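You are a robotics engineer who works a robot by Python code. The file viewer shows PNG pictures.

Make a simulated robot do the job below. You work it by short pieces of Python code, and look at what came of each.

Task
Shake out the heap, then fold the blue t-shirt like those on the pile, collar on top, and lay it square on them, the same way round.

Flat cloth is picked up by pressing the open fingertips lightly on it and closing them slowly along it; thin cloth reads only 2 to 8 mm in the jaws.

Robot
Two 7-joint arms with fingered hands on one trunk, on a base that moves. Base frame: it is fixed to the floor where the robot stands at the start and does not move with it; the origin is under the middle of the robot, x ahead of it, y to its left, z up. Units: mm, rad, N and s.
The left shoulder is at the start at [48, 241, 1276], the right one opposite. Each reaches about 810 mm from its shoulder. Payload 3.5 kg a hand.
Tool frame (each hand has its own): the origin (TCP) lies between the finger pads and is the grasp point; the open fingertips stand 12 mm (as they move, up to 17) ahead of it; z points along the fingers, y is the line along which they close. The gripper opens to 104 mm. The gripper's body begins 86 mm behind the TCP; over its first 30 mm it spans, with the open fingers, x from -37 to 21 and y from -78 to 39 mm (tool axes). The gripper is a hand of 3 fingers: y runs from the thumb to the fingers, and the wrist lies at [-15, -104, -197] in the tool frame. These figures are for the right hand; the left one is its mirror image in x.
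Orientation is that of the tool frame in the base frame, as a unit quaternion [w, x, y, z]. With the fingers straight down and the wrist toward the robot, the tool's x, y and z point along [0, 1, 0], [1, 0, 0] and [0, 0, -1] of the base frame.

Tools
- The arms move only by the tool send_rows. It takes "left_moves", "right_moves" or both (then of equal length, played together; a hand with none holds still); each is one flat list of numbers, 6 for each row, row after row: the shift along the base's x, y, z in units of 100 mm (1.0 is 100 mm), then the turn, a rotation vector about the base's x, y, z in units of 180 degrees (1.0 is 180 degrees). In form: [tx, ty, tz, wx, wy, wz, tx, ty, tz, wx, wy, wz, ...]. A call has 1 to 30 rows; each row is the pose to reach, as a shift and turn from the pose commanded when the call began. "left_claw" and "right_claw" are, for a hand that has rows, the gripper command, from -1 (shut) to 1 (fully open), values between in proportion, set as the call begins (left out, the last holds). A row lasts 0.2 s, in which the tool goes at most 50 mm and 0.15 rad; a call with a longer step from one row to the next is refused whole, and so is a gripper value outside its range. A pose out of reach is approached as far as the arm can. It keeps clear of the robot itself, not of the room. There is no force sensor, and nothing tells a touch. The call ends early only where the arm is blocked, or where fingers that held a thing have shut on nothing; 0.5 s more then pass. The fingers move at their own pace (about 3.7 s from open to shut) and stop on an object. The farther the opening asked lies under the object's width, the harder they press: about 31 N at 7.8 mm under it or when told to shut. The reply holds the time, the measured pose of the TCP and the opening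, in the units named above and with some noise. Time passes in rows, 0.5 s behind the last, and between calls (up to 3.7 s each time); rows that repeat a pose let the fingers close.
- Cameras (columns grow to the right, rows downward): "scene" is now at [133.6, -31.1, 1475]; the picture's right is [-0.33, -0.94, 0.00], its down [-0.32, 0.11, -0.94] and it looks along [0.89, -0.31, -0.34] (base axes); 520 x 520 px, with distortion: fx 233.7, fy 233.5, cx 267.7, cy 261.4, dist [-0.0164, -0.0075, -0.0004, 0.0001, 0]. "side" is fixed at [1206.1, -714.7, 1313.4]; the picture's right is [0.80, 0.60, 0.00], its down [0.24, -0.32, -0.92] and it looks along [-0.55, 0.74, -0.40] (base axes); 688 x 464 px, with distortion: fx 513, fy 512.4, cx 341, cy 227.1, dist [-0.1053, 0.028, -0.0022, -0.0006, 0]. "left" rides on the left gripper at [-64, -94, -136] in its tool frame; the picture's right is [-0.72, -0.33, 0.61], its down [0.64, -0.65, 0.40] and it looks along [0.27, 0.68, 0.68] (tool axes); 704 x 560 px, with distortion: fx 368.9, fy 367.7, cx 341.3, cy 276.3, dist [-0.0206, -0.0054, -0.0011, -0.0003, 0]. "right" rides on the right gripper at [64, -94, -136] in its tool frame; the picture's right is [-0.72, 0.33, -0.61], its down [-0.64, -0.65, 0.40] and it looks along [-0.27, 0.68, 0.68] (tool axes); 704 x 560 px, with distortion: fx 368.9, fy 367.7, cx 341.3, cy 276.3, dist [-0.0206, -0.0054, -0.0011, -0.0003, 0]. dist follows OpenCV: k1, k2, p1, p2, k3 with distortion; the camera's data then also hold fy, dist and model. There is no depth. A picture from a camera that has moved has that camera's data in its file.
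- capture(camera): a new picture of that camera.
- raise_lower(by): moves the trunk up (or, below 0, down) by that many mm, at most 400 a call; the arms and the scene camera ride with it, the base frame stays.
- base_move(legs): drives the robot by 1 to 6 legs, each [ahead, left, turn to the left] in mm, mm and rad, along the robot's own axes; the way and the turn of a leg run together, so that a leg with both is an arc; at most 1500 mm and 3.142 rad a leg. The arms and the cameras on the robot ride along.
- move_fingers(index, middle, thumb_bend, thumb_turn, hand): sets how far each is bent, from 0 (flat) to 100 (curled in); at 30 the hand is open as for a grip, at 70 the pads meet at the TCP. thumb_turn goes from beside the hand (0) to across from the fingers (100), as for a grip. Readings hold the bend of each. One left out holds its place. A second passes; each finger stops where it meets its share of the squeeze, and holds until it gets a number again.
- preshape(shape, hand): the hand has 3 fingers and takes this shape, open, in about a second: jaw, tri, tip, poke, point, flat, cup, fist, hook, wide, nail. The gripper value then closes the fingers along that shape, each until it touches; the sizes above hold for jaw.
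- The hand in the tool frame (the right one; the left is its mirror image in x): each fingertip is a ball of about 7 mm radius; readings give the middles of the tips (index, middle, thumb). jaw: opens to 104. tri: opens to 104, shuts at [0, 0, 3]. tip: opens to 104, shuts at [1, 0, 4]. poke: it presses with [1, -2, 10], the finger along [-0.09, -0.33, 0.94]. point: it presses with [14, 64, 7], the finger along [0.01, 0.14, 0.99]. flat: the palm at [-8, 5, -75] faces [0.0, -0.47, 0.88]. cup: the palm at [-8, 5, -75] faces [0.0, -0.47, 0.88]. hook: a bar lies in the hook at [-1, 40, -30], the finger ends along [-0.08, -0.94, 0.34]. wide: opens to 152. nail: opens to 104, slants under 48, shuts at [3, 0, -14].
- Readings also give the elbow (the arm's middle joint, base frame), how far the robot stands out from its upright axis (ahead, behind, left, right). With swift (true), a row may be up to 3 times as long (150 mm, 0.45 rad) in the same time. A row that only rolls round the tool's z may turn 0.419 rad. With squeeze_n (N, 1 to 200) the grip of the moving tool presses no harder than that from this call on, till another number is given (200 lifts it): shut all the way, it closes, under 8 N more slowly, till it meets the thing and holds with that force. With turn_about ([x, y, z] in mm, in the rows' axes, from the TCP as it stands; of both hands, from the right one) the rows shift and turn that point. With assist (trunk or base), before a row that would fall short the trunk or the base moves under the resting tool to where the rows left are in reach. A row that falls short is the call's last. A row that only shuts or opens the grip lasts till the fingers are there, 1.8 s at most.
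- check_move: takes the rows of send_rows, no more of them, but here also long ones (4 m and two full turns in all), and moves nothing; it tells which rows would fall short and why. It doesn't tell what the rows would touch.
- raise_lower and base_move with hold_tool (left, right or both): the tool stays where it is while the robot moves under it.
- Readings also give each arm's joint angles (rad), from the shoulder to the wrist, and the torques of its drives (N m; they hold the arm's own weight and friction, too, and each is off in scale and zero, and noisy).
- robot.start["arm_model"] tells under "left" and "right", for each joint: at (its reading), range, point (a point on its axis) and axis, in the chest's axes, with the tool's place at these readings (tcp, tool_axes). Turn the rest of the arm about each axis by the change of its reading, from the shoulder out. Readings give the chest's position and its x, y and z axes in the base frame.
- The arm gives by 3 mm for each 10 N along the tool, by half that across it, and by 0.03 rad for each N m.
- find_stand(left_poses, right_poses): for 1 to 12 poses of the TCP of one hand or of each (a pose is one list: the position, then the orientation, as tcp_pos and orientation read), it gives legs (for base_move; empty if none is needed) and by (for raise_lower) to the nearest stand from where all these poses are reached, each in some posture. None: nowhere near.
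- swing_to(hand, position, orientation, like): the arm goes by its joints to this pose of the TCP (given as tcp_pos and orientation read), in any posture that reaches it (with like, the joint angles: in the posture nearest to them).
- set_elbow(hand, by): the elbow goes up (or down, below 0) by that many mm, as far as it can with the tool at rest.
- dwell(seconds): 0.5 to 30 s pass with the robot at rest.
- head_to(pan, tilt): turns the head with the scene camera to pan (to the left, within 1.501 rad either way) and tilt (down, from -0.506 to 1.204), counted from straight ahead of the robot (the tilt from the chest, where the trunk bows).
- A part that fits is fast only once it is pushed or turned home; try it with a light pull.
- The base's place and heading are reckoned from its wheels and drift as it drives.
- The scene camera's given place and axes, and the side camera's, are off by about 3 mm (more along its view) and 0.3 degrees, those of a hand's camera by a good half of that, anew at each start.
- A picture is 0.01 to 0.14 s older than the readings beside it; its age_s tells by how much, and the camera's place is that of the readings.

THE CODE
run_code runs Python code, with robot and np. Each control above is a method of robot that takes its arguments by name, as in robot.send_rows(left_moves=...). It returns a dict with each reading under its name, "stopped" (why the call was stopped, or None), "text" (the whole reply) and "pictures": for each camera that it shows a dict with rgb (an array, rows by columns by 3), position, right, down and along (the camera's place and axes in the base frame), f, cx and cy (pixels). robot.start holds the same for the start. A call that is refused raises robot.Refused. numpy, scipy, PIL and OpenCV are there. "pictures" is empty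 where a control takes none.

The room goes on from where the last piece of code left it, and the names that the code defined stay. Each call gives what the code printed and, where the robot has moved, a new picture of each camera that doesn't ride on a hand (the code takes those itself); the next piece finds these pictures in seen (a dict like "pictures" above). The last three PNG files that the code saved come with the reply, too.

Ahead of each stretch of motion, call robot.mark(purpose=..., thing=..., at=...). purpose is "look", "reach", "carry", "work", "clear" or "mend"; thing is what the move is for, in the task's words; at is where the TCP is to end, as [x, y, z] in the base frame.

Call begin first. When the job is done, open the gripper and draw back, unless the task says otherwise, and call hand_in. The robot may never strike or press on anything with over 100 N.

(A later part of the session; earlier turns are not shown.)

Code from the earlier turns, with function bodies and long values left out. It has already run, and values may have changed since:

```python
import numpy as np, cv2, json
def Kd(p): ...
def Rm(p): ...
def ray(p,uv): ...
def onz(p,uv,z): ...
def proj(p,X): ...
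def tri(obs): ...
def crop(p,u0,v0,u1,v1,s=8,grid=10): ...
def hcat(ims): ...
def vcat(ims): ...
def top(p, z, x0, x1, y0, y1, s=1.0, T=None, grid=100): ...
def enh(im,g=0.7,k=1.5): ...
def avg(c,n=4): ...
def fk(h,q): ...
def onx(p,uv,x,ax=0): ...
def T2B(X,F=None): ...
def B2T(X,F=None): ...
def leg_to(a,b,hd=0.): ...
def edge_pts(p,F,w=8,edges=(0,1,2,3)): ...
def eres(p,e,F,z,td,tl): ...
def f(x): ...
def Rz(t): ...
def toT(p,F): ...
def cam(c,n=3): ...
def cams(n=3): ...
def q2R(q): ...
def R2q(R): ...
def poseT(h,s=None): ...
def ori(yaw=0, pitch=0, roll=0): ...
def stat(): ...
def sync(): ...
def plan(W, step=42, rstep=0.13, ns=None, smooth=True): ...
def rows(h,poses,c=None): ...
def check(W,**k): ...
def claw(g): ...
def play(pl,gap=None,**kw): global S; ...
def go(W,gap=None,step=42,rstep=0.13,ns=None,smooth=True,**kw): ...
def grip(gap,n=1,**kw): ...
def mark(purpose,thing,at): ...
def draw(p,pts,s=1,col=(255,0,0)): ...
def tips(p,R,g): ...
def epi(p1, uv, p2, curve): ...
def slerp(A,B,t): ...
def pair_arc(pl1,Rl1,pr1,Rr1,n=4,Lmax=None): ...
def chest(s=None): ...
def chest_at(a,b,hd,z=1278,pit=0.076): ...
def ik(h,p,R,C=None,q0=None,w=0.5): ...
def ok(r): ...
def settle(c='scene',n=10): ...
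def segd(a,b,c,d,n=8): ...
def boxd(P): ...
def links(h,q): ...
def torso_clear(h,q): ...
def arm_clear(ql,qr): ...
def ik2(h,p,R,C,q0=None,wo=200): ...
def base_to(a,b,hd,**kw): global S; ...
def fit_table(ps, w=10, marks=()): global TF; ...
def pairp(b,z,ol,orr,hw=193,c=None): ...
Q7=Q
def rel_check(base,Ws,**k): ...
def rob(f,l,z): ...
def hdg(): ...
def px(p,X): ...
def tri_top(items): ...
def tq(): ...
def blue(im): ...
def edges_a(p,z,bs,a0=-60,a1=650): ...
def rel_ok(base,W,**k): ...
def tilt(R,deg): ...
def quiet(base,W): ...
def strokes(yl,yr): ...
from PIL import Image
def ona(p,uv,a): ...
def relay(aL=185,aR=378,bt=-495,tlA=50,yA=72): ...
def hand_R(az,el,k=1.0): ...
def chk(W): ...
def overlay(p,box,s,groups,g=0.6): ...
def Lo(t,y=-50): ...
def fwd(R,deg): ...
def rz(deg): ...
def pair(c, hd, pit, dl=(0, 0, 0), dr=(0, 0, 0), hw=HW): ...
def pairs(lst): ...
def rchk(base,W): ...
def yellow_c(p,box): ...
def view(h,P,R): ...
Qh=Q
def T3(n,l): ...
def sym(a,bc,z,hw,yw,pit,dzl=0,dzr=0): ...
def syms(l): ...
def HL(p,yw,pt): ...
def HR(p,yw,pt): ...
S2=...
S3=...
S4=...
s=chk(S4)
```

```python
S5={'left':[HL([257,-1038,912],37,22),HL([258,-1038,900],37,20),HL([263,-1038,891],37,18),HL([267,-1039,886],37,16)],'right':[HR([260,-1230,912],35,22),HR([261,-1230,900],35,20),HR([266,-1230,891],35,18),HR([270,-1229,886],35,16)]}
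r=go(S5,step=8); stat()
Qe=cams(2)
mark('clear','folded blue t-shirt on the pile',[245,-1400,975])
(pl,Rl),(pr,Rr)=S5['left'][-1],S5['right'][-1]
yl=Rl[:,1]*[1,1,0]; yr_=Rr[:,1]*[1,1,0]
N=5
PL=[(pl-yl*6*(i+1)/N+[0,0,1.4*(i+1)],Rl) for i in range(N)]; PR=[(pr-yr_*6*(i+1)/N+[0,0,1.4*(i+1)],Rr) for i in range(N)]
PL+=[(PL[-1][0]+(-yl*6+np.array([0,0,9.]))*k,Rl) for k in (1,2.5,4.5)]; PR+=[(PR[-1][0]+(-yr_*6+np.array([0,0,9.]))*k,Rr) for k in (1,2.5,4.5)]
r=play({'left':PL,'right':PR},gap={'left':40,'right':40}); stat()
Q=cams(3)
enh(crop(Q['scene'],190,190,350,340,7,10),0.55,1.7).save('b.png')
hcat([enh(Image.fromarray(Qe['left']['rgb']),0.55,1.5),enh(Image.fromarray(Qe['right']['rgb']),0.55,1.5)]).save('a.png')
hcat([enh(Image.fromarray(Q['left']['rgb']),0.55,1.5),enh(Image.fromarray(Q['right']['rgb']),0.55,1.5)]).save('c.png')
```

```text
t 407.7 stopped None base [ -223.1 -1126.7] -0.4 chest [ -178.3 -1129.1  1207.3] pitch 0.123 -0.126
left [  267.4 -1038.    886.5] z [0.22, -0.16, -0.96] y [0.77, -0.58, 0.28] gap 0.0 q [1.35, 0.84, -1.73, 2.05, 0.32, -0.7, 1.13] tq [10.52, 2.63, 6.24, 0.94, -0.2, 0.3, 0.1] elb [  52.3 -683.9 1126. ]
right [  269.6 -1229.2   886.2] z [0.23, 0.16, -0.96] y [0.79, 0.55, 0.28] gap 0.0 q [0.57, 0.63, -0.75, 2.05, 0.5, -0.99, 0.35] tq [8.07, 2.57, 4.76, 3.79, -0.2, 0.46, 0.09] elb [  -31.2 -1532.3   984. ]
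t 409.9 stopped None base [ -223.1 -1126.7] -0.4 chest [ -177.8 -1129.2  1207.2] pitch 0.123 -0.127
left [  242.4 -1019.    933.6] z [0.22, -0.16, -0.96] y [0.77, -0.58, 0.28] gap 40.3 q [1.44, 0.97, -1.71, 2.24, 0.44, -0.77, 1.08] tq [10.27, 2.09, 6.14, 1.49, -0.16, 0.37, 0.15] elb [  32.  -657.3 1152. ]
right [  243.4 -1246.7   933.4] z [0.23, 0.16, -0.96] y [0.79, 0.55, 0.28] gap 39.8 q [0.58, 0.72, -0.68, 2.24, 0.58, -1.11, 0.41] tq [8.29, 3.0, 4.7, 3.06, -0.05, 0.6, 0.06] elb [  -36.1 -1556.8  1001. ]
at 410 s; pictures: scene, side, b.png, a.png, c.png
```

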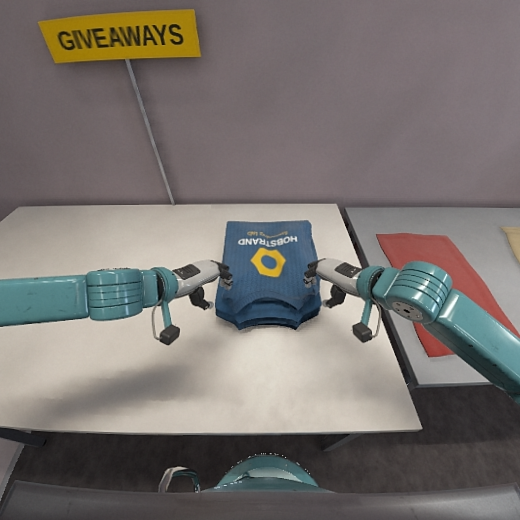

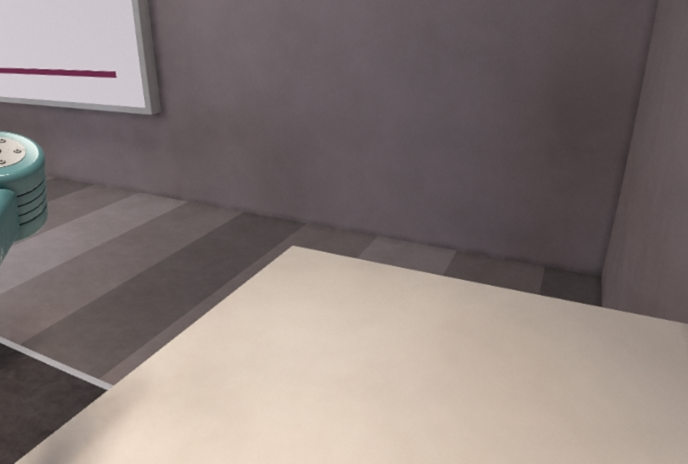

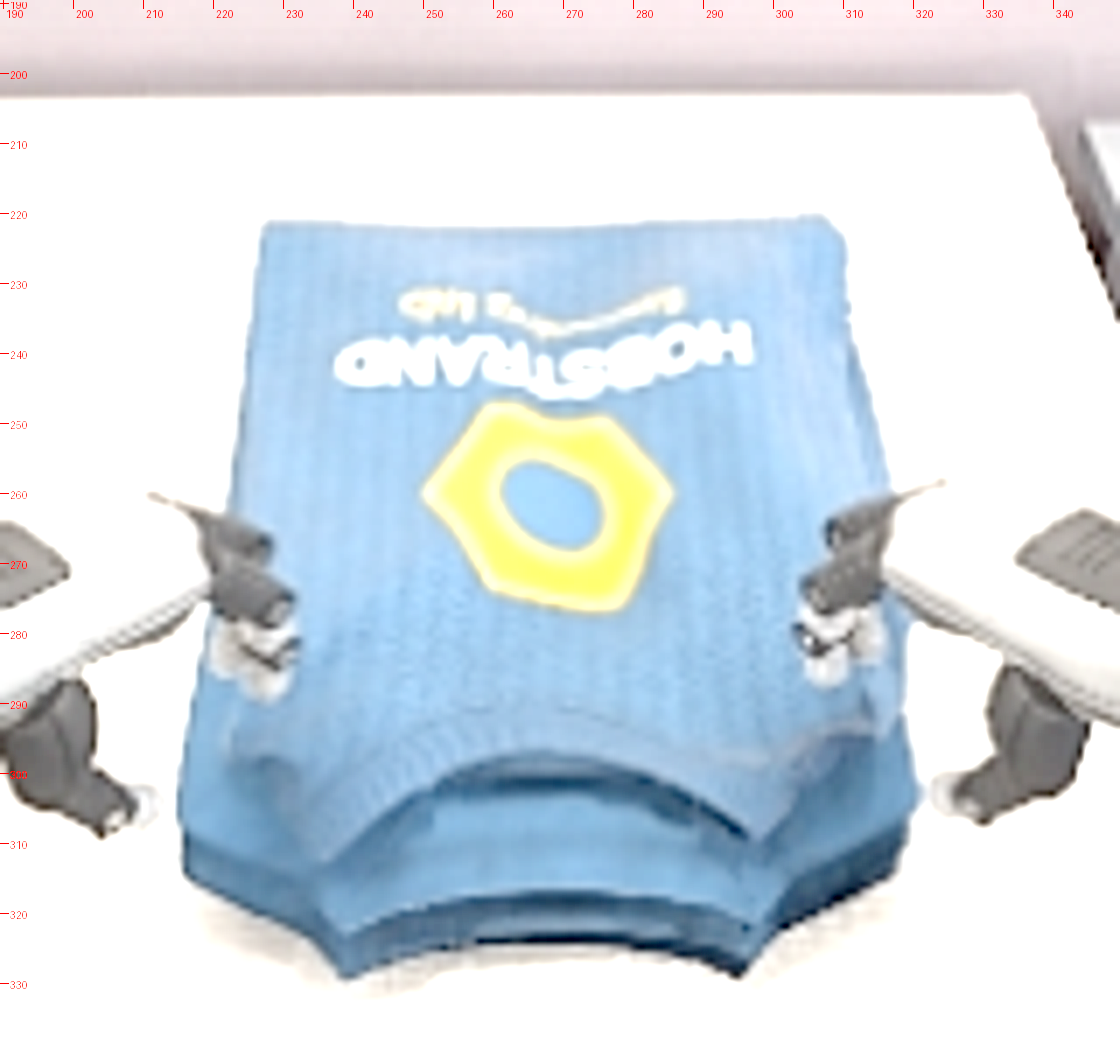

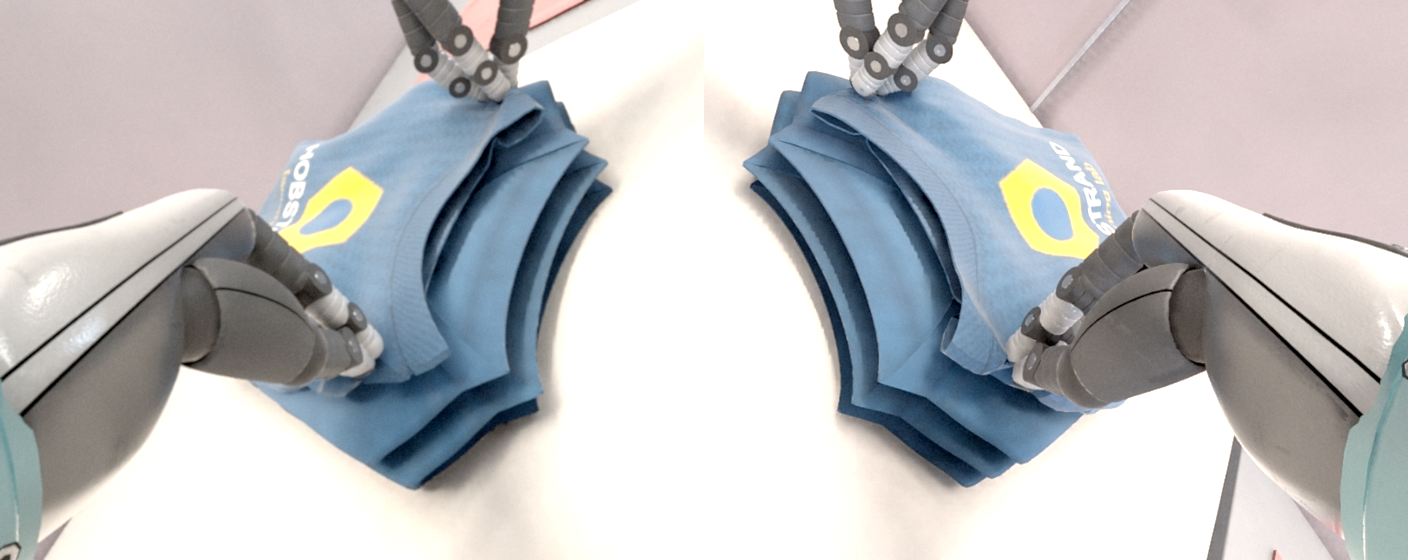

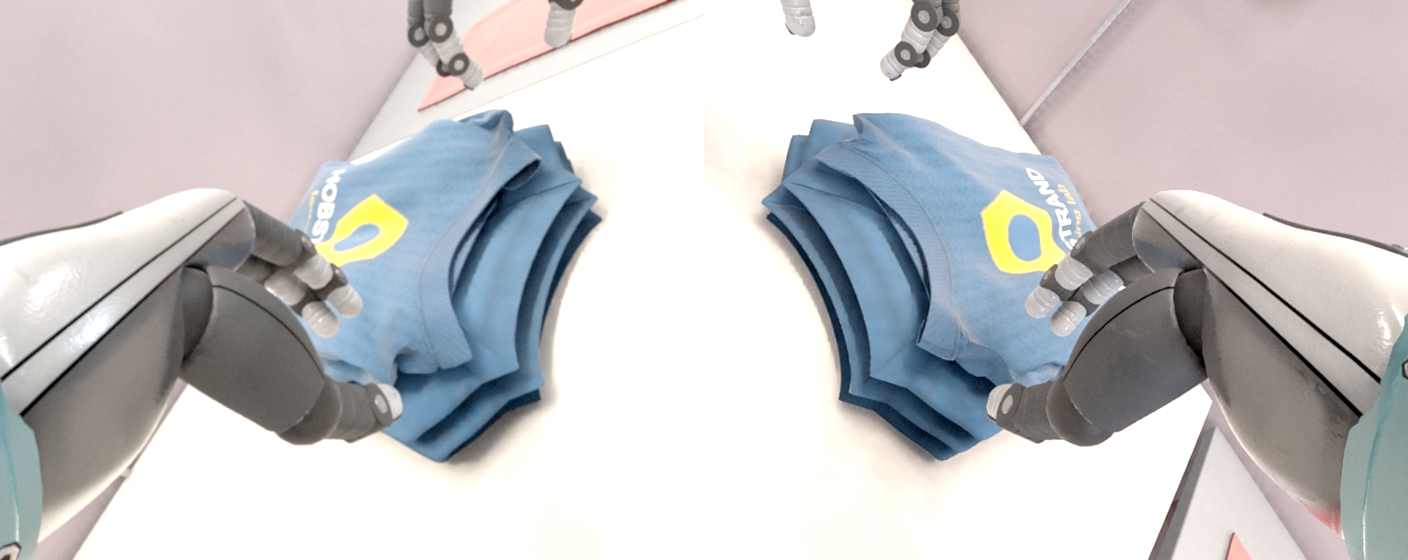

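```python
Qj=Q
hcat([enh(crop(Q['left'],400,120,580,390,4,20),0.5,1.7),enh(crop(Q['right'],100,120,280,390,4,20),0.5,1.7)]).save('a.png')
cs=yellow_c(Q['scene'],(240,240,295,285)); cr=yellow_c(Q['right'],(270,180,365,285))
print(cs,cr)
T3('hex',[(Q['scene'],cs),(Q['left'],(357,238)),(Q['right'],(323,240))])
T3('L tip',[(Q['scene'],(235.5,312.5)),(Q['left'],(471,360)),(Q['right'],(113,158))])
T3('R tip',[(Q['scene'],(298,309.5)),(Q['right'],(215,343)),(Q['left'],(540,158))])
T3('H',[(Q['scene'],(296,239)),(Q['left'],(338,169))])
T3('D',[(Q['scene'],(238,242.5)),(Q['right'],(330,170))])
hcat([enh(crop(Q['left'],290,130,430,290,5,20),0.5,1.5),enh(crop(Q['right'],260,130,400,290,5,20),0.5,1.5)]).save('b.png')
```

```text
(np.float64(268.4339622641509), np.float64(261.6981132075472)) (np.float64(319.9650238473768), np.float64(237.68680445151034))
hex [  393. -1137.   882.] [1.9 1.1 1.3]
L tip [  238. -1053.   858.] [0.4 0.2 0.2]
R tip [  241. -1207.   868.] [0.9 0.9 1.8]
H [  454. -1216.   915.] [2.3 2.3]
D [  460. -1048.   900.] [4.1 4.1]
at 410 s; pictures: a.png, b.png
```

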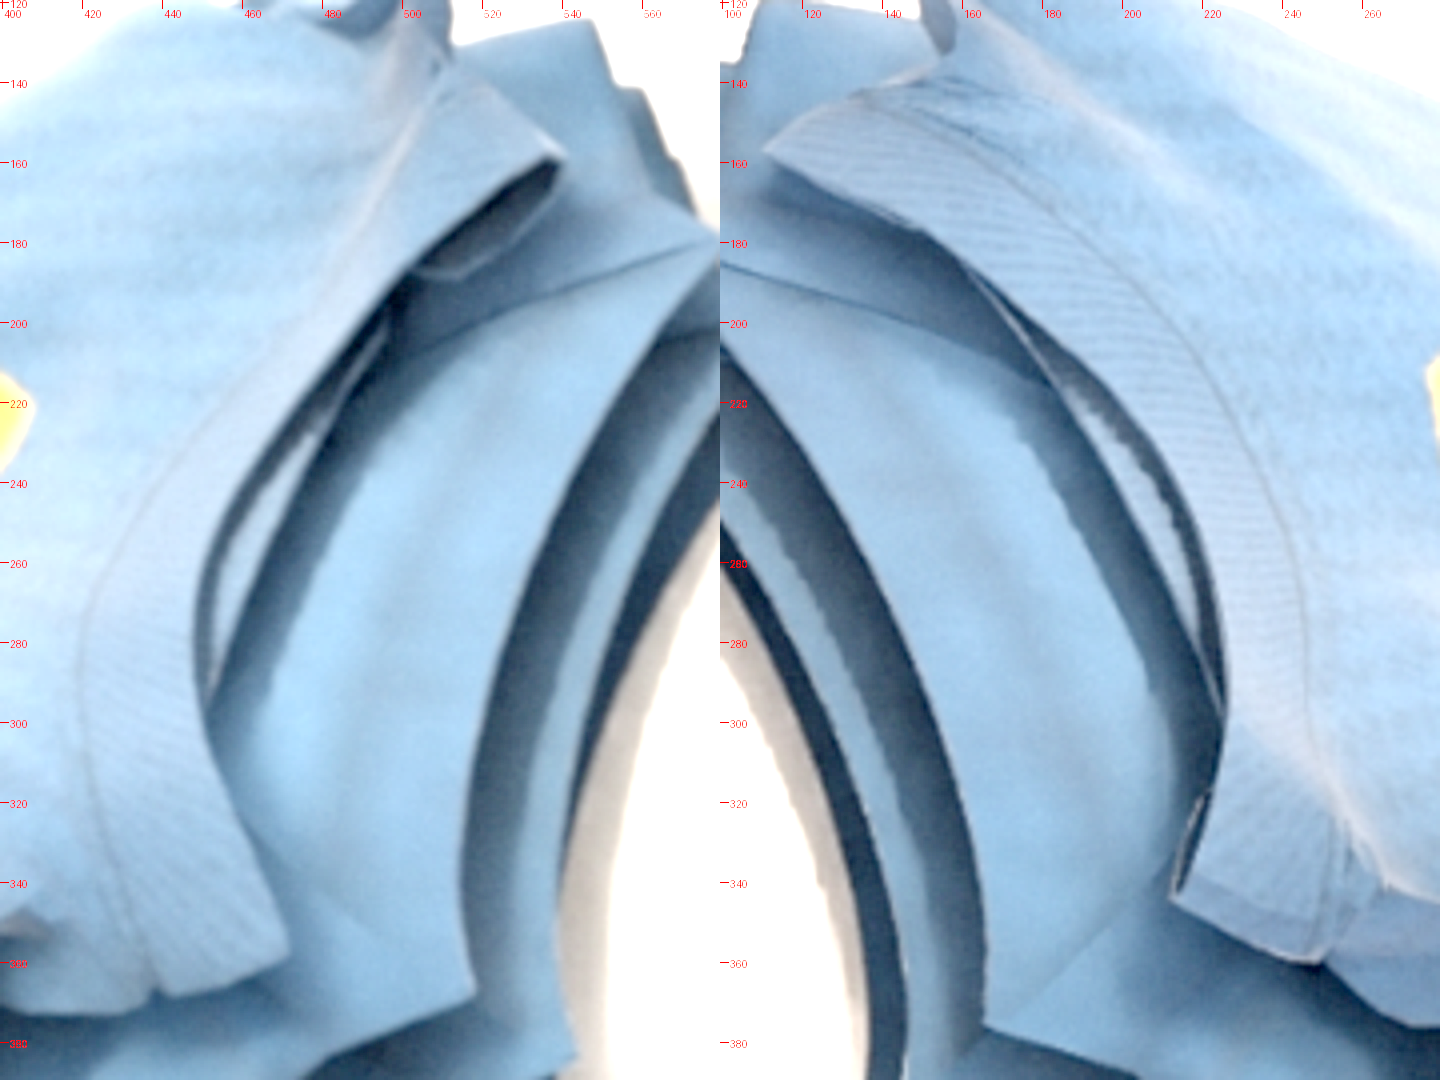

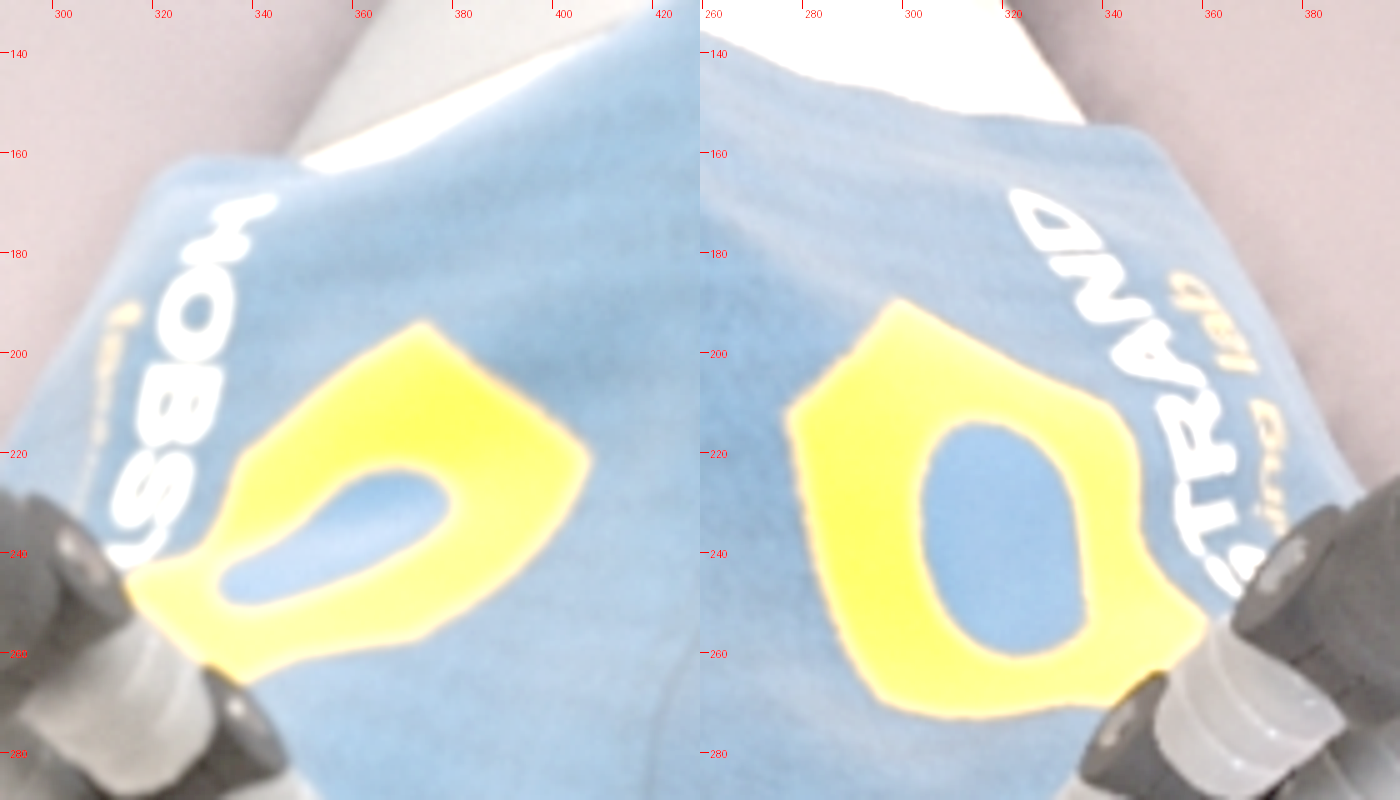

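```python
W={'left':[(np.array([255,-945,962.]),ori(-34,15,0)),(np.array([285,-850,975.]),ori(-30,15,0))],
   'right':[(np.array([255,-1325,962.]),ori(33,15,0)),(np.array([285,-1415,975.]),ori(30,15,0))]}
s=chk(W); print(s)
if 'every row' in s:
    mark('clear','folded blue t-shirt on the pile',[285,-1415,975])
    r=go(W,gap={'left':104,'right':104},step=30); stat()
    Q=cams(4)
    enh(top(Q['scene'],880,130,650,-1360,-900,2.0,grid=50)).save('a.png')
    hcat([enh(crop(Q['left'],300,20,704,380,2,20),0.6,1.5),enh(crop(Q['right'],0,20,404,380,2,20),0.6,1.5)]).save('c.png')
    enh(crop(Q['scene'],190,200,350,345,8,10),0.7,1.4).save('b.png')
```

```text
5 rows: every row is in reach
t 411.8 stopped None base [ -223.1 -1126.7] -0.4 chest [ -177.5 -1129.2  1205.5] pitch 0.124 -0.128
left [ 285.7 -849.5  975.7] z [0.23, -0.13, -0.96] y [0.83, -0.49, 0.26] gap 96.1 q [1.74, 1.35, -1.84, 2.06, 1.14, -0.48, 0.41] tq [8.83, 1.48, 7.08, 0.24, 0.12, 0.68, 0.13] elb [ -61.2 -600.6 1199. ]
right [  285.2 -1415.2   975.2] z [0.22, 0.13, -0.97] y [0.84, 0.48, 0.26] gap 104.1 q [0.56, 1.14, -0.43, 2.04, 1.15, -0.88, 0.11] tq [7.08, 8.53, 6.48, 2.09, 0.12, 0.67, 0.14] elb [  -79.8 -1638.8  1089. ]
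at 414 s; pictures: scene, side, a.png, c.png, b.png
```

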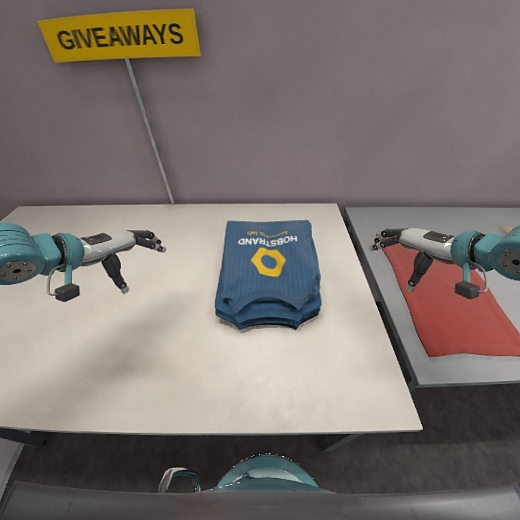

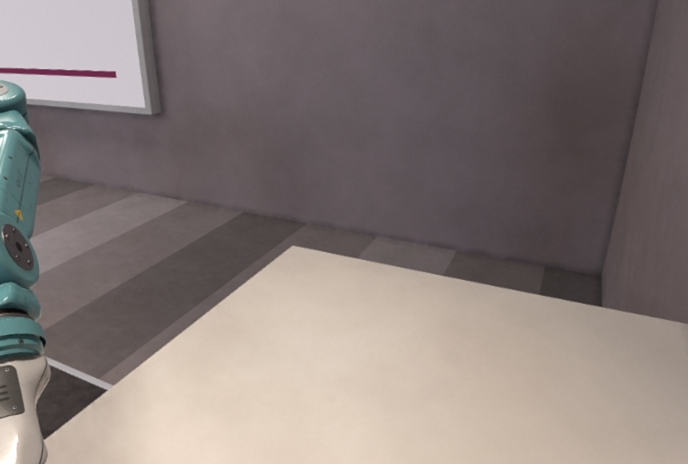

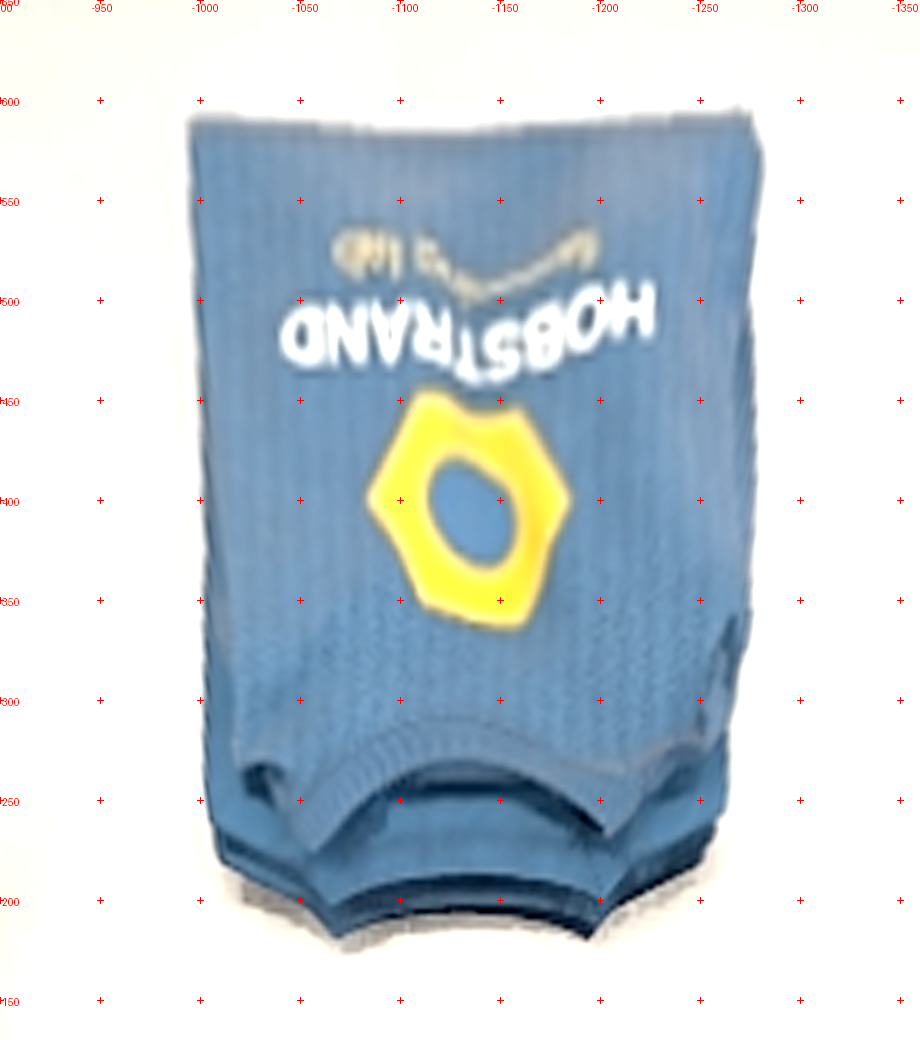

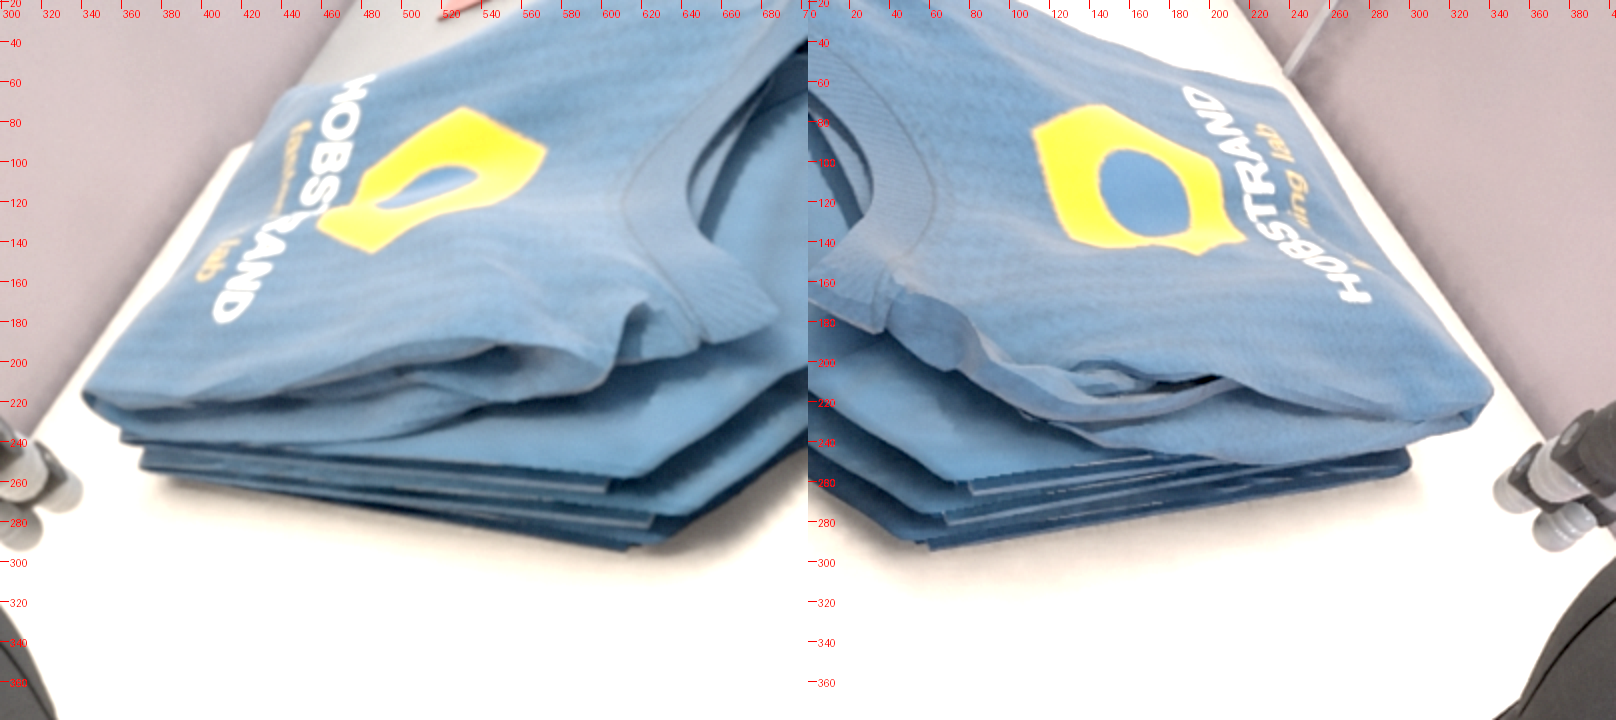

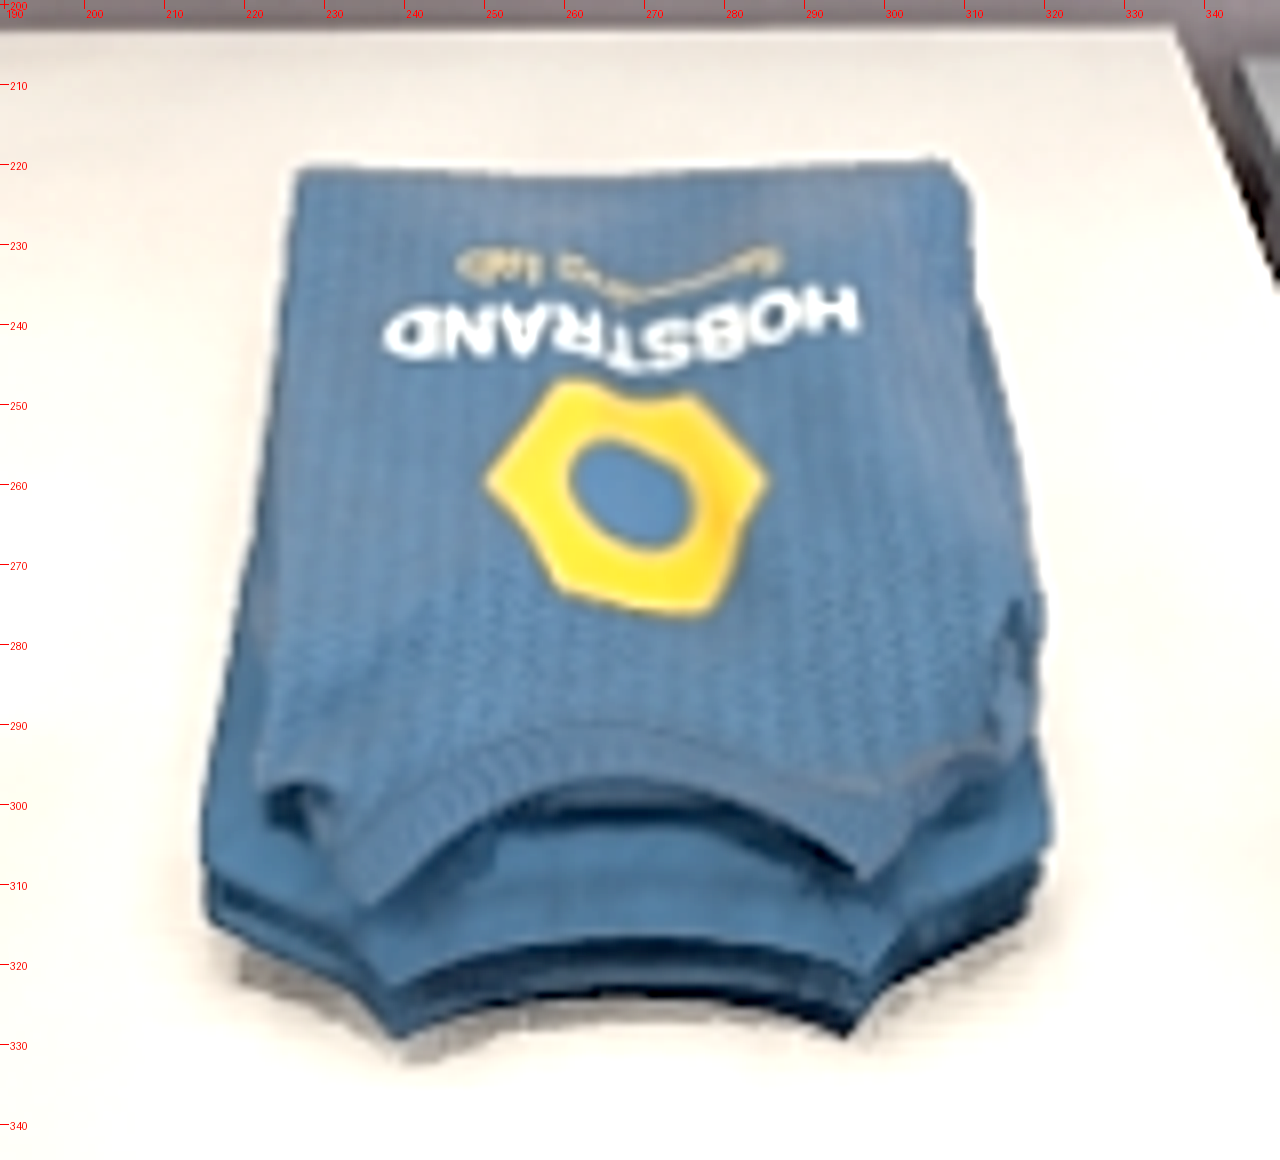

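```python
stat()
Qk=cams(3); sc=Qk['scene']
fl=T3('fold L',[(sc,(227.3,221.3)),(Qk['left'],(341,216))])
fr=T3('fold R',[(sc,(308.5,220.8)),(Qk['right'],(341,215))])
tl_=T3('collar tip L',[(sc,(235.8,312.5)),(Qk['left'],(688,176))])
tr_=T3('collar tip R',[(sc,(297.5,309.3)),(Qj['right'],(215,343))])
T3('shoulder L',[(sc,(222.5,298)),(Qk['left'],(598,208))])
T3('H',[(sc,(295,238)),(Qk['right'],(273,166))])
T3('D',[(sc,(239,242)),(Qk['left'],(412,175))])
T3('hex',[(sc,yellow_c(sc,(240,240,295,285))),(Qk['left'],(513,113)),(Qk['right'],(167,115))])
mf=(fl+fr)/2; mc=(tl_+tr_)/2
print('length',round(mf[0]-mc[0]),'width',round(fl[1]-fr[1]),'axis deg',round(np.degrees(np.arctan2(mf[1]-mc[1],mf[0]-mc[0])),1),'centre',np.round((mf+mc)/2))
# pile's lowest collar tips, before and after the push
for n,p,uvs in [('before',Qh['scene'],[(237.3,336.3),(294.3,337)]),('now',sc,[(239.3,329.3),(295.5,329.3)])]:
    print(n,[np.round(onz(p,uv,803.)) for uv in uvs])
hcat([Image.fromarray(Qk['scene']['rgb']).resize((900,900),Image.LANCZOS),Image.fromarray(Q7['scene']['rgb']).resize((900,900),Image.LANCZOS)]).save('a.png')
```

```text
t 411.8 stopped None base [ -223.1 -1126.7] -0.4 chest [ -177.5 -1129.2  1205.5] pitch 0.124 -0.128
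left [ 285.7 -849.5  975.7] z [0.23, -0.13, -0.96] y [0.83, -0.49, 0.26] gap 96.1 q [1.74, 1.35, -1.84, 2.06, 1.14, -0.48, 0.41] tq [8.83, 1.48, 7.08, 0.24, 0.12, 0.68, 0.13] elb [ -61.2 -600.6 1199. ]
right [  285.2 -1415.2   975.2] z [0.22, 0.13, -0.97] y [0.84, 0.48, 0.26] gap 104.1 q [0.56, 1.14, -0.43, 2.04, 1.15, -0.88, 0.11] tq [7.08, 8.53, 6.48, 2.09, 0.12, 0.67, 0.14] elb [  -79.8 -1638.8  1089. ]
fold L [  568. -1000.   896.] [1.7 1.7]
fold R [  562. -1271.   899.] [0. 0.]
collar tip L [  236. -1054.   863.] [0.7 0.7]
collar tip R [  242. -1206.   865.] [0.2 0.2]
shoulder L [  272. -1019.   875.] [1.4 1.4]
H [  459. -1216.   911.] [0.1 0.1]
D [  456. -1048.   902.] [2.8 2.8]
hex [  389. -1135.   885.] [0.6 1.8 1.4]
length 326 width 271 axis deg -0.9 centre [  402. -1133.   881.]
before [array([  203., -1055.,   803.]), array([  200., -1200.,   803.])]
now [array([  222., -1059.,   803.]), array([  221., -1205.,   803.])]
at 417 s; pictures: a.png
```

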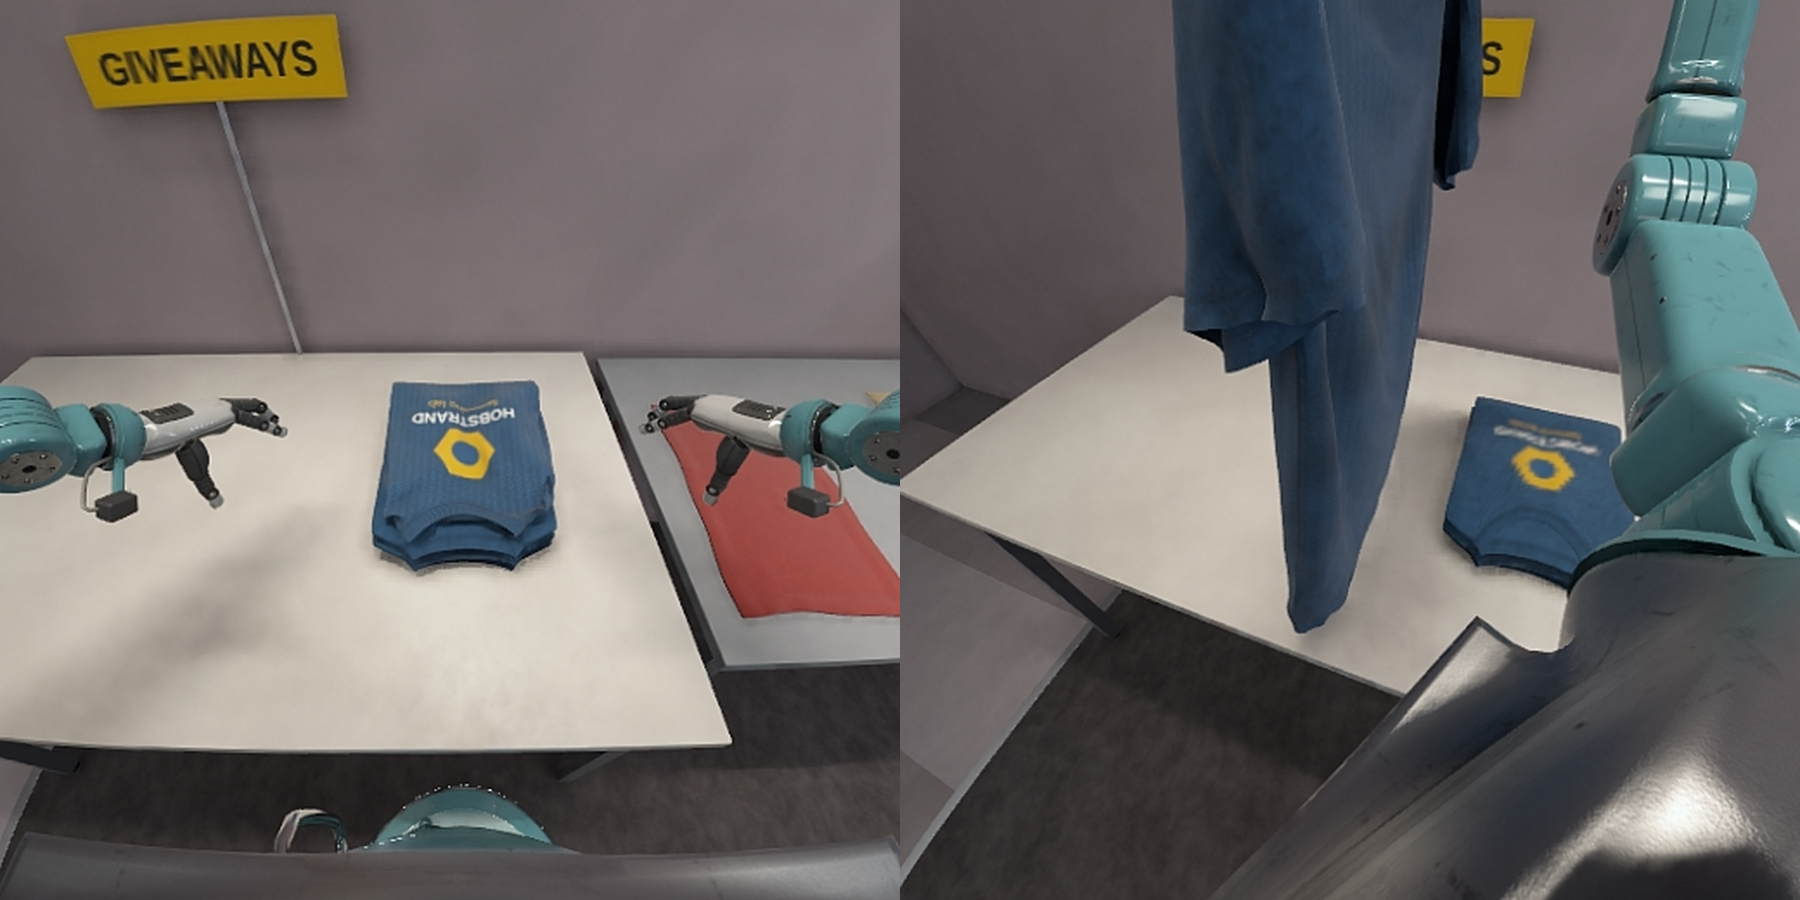

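Request:
hand_in()

```text
Handed in.
```

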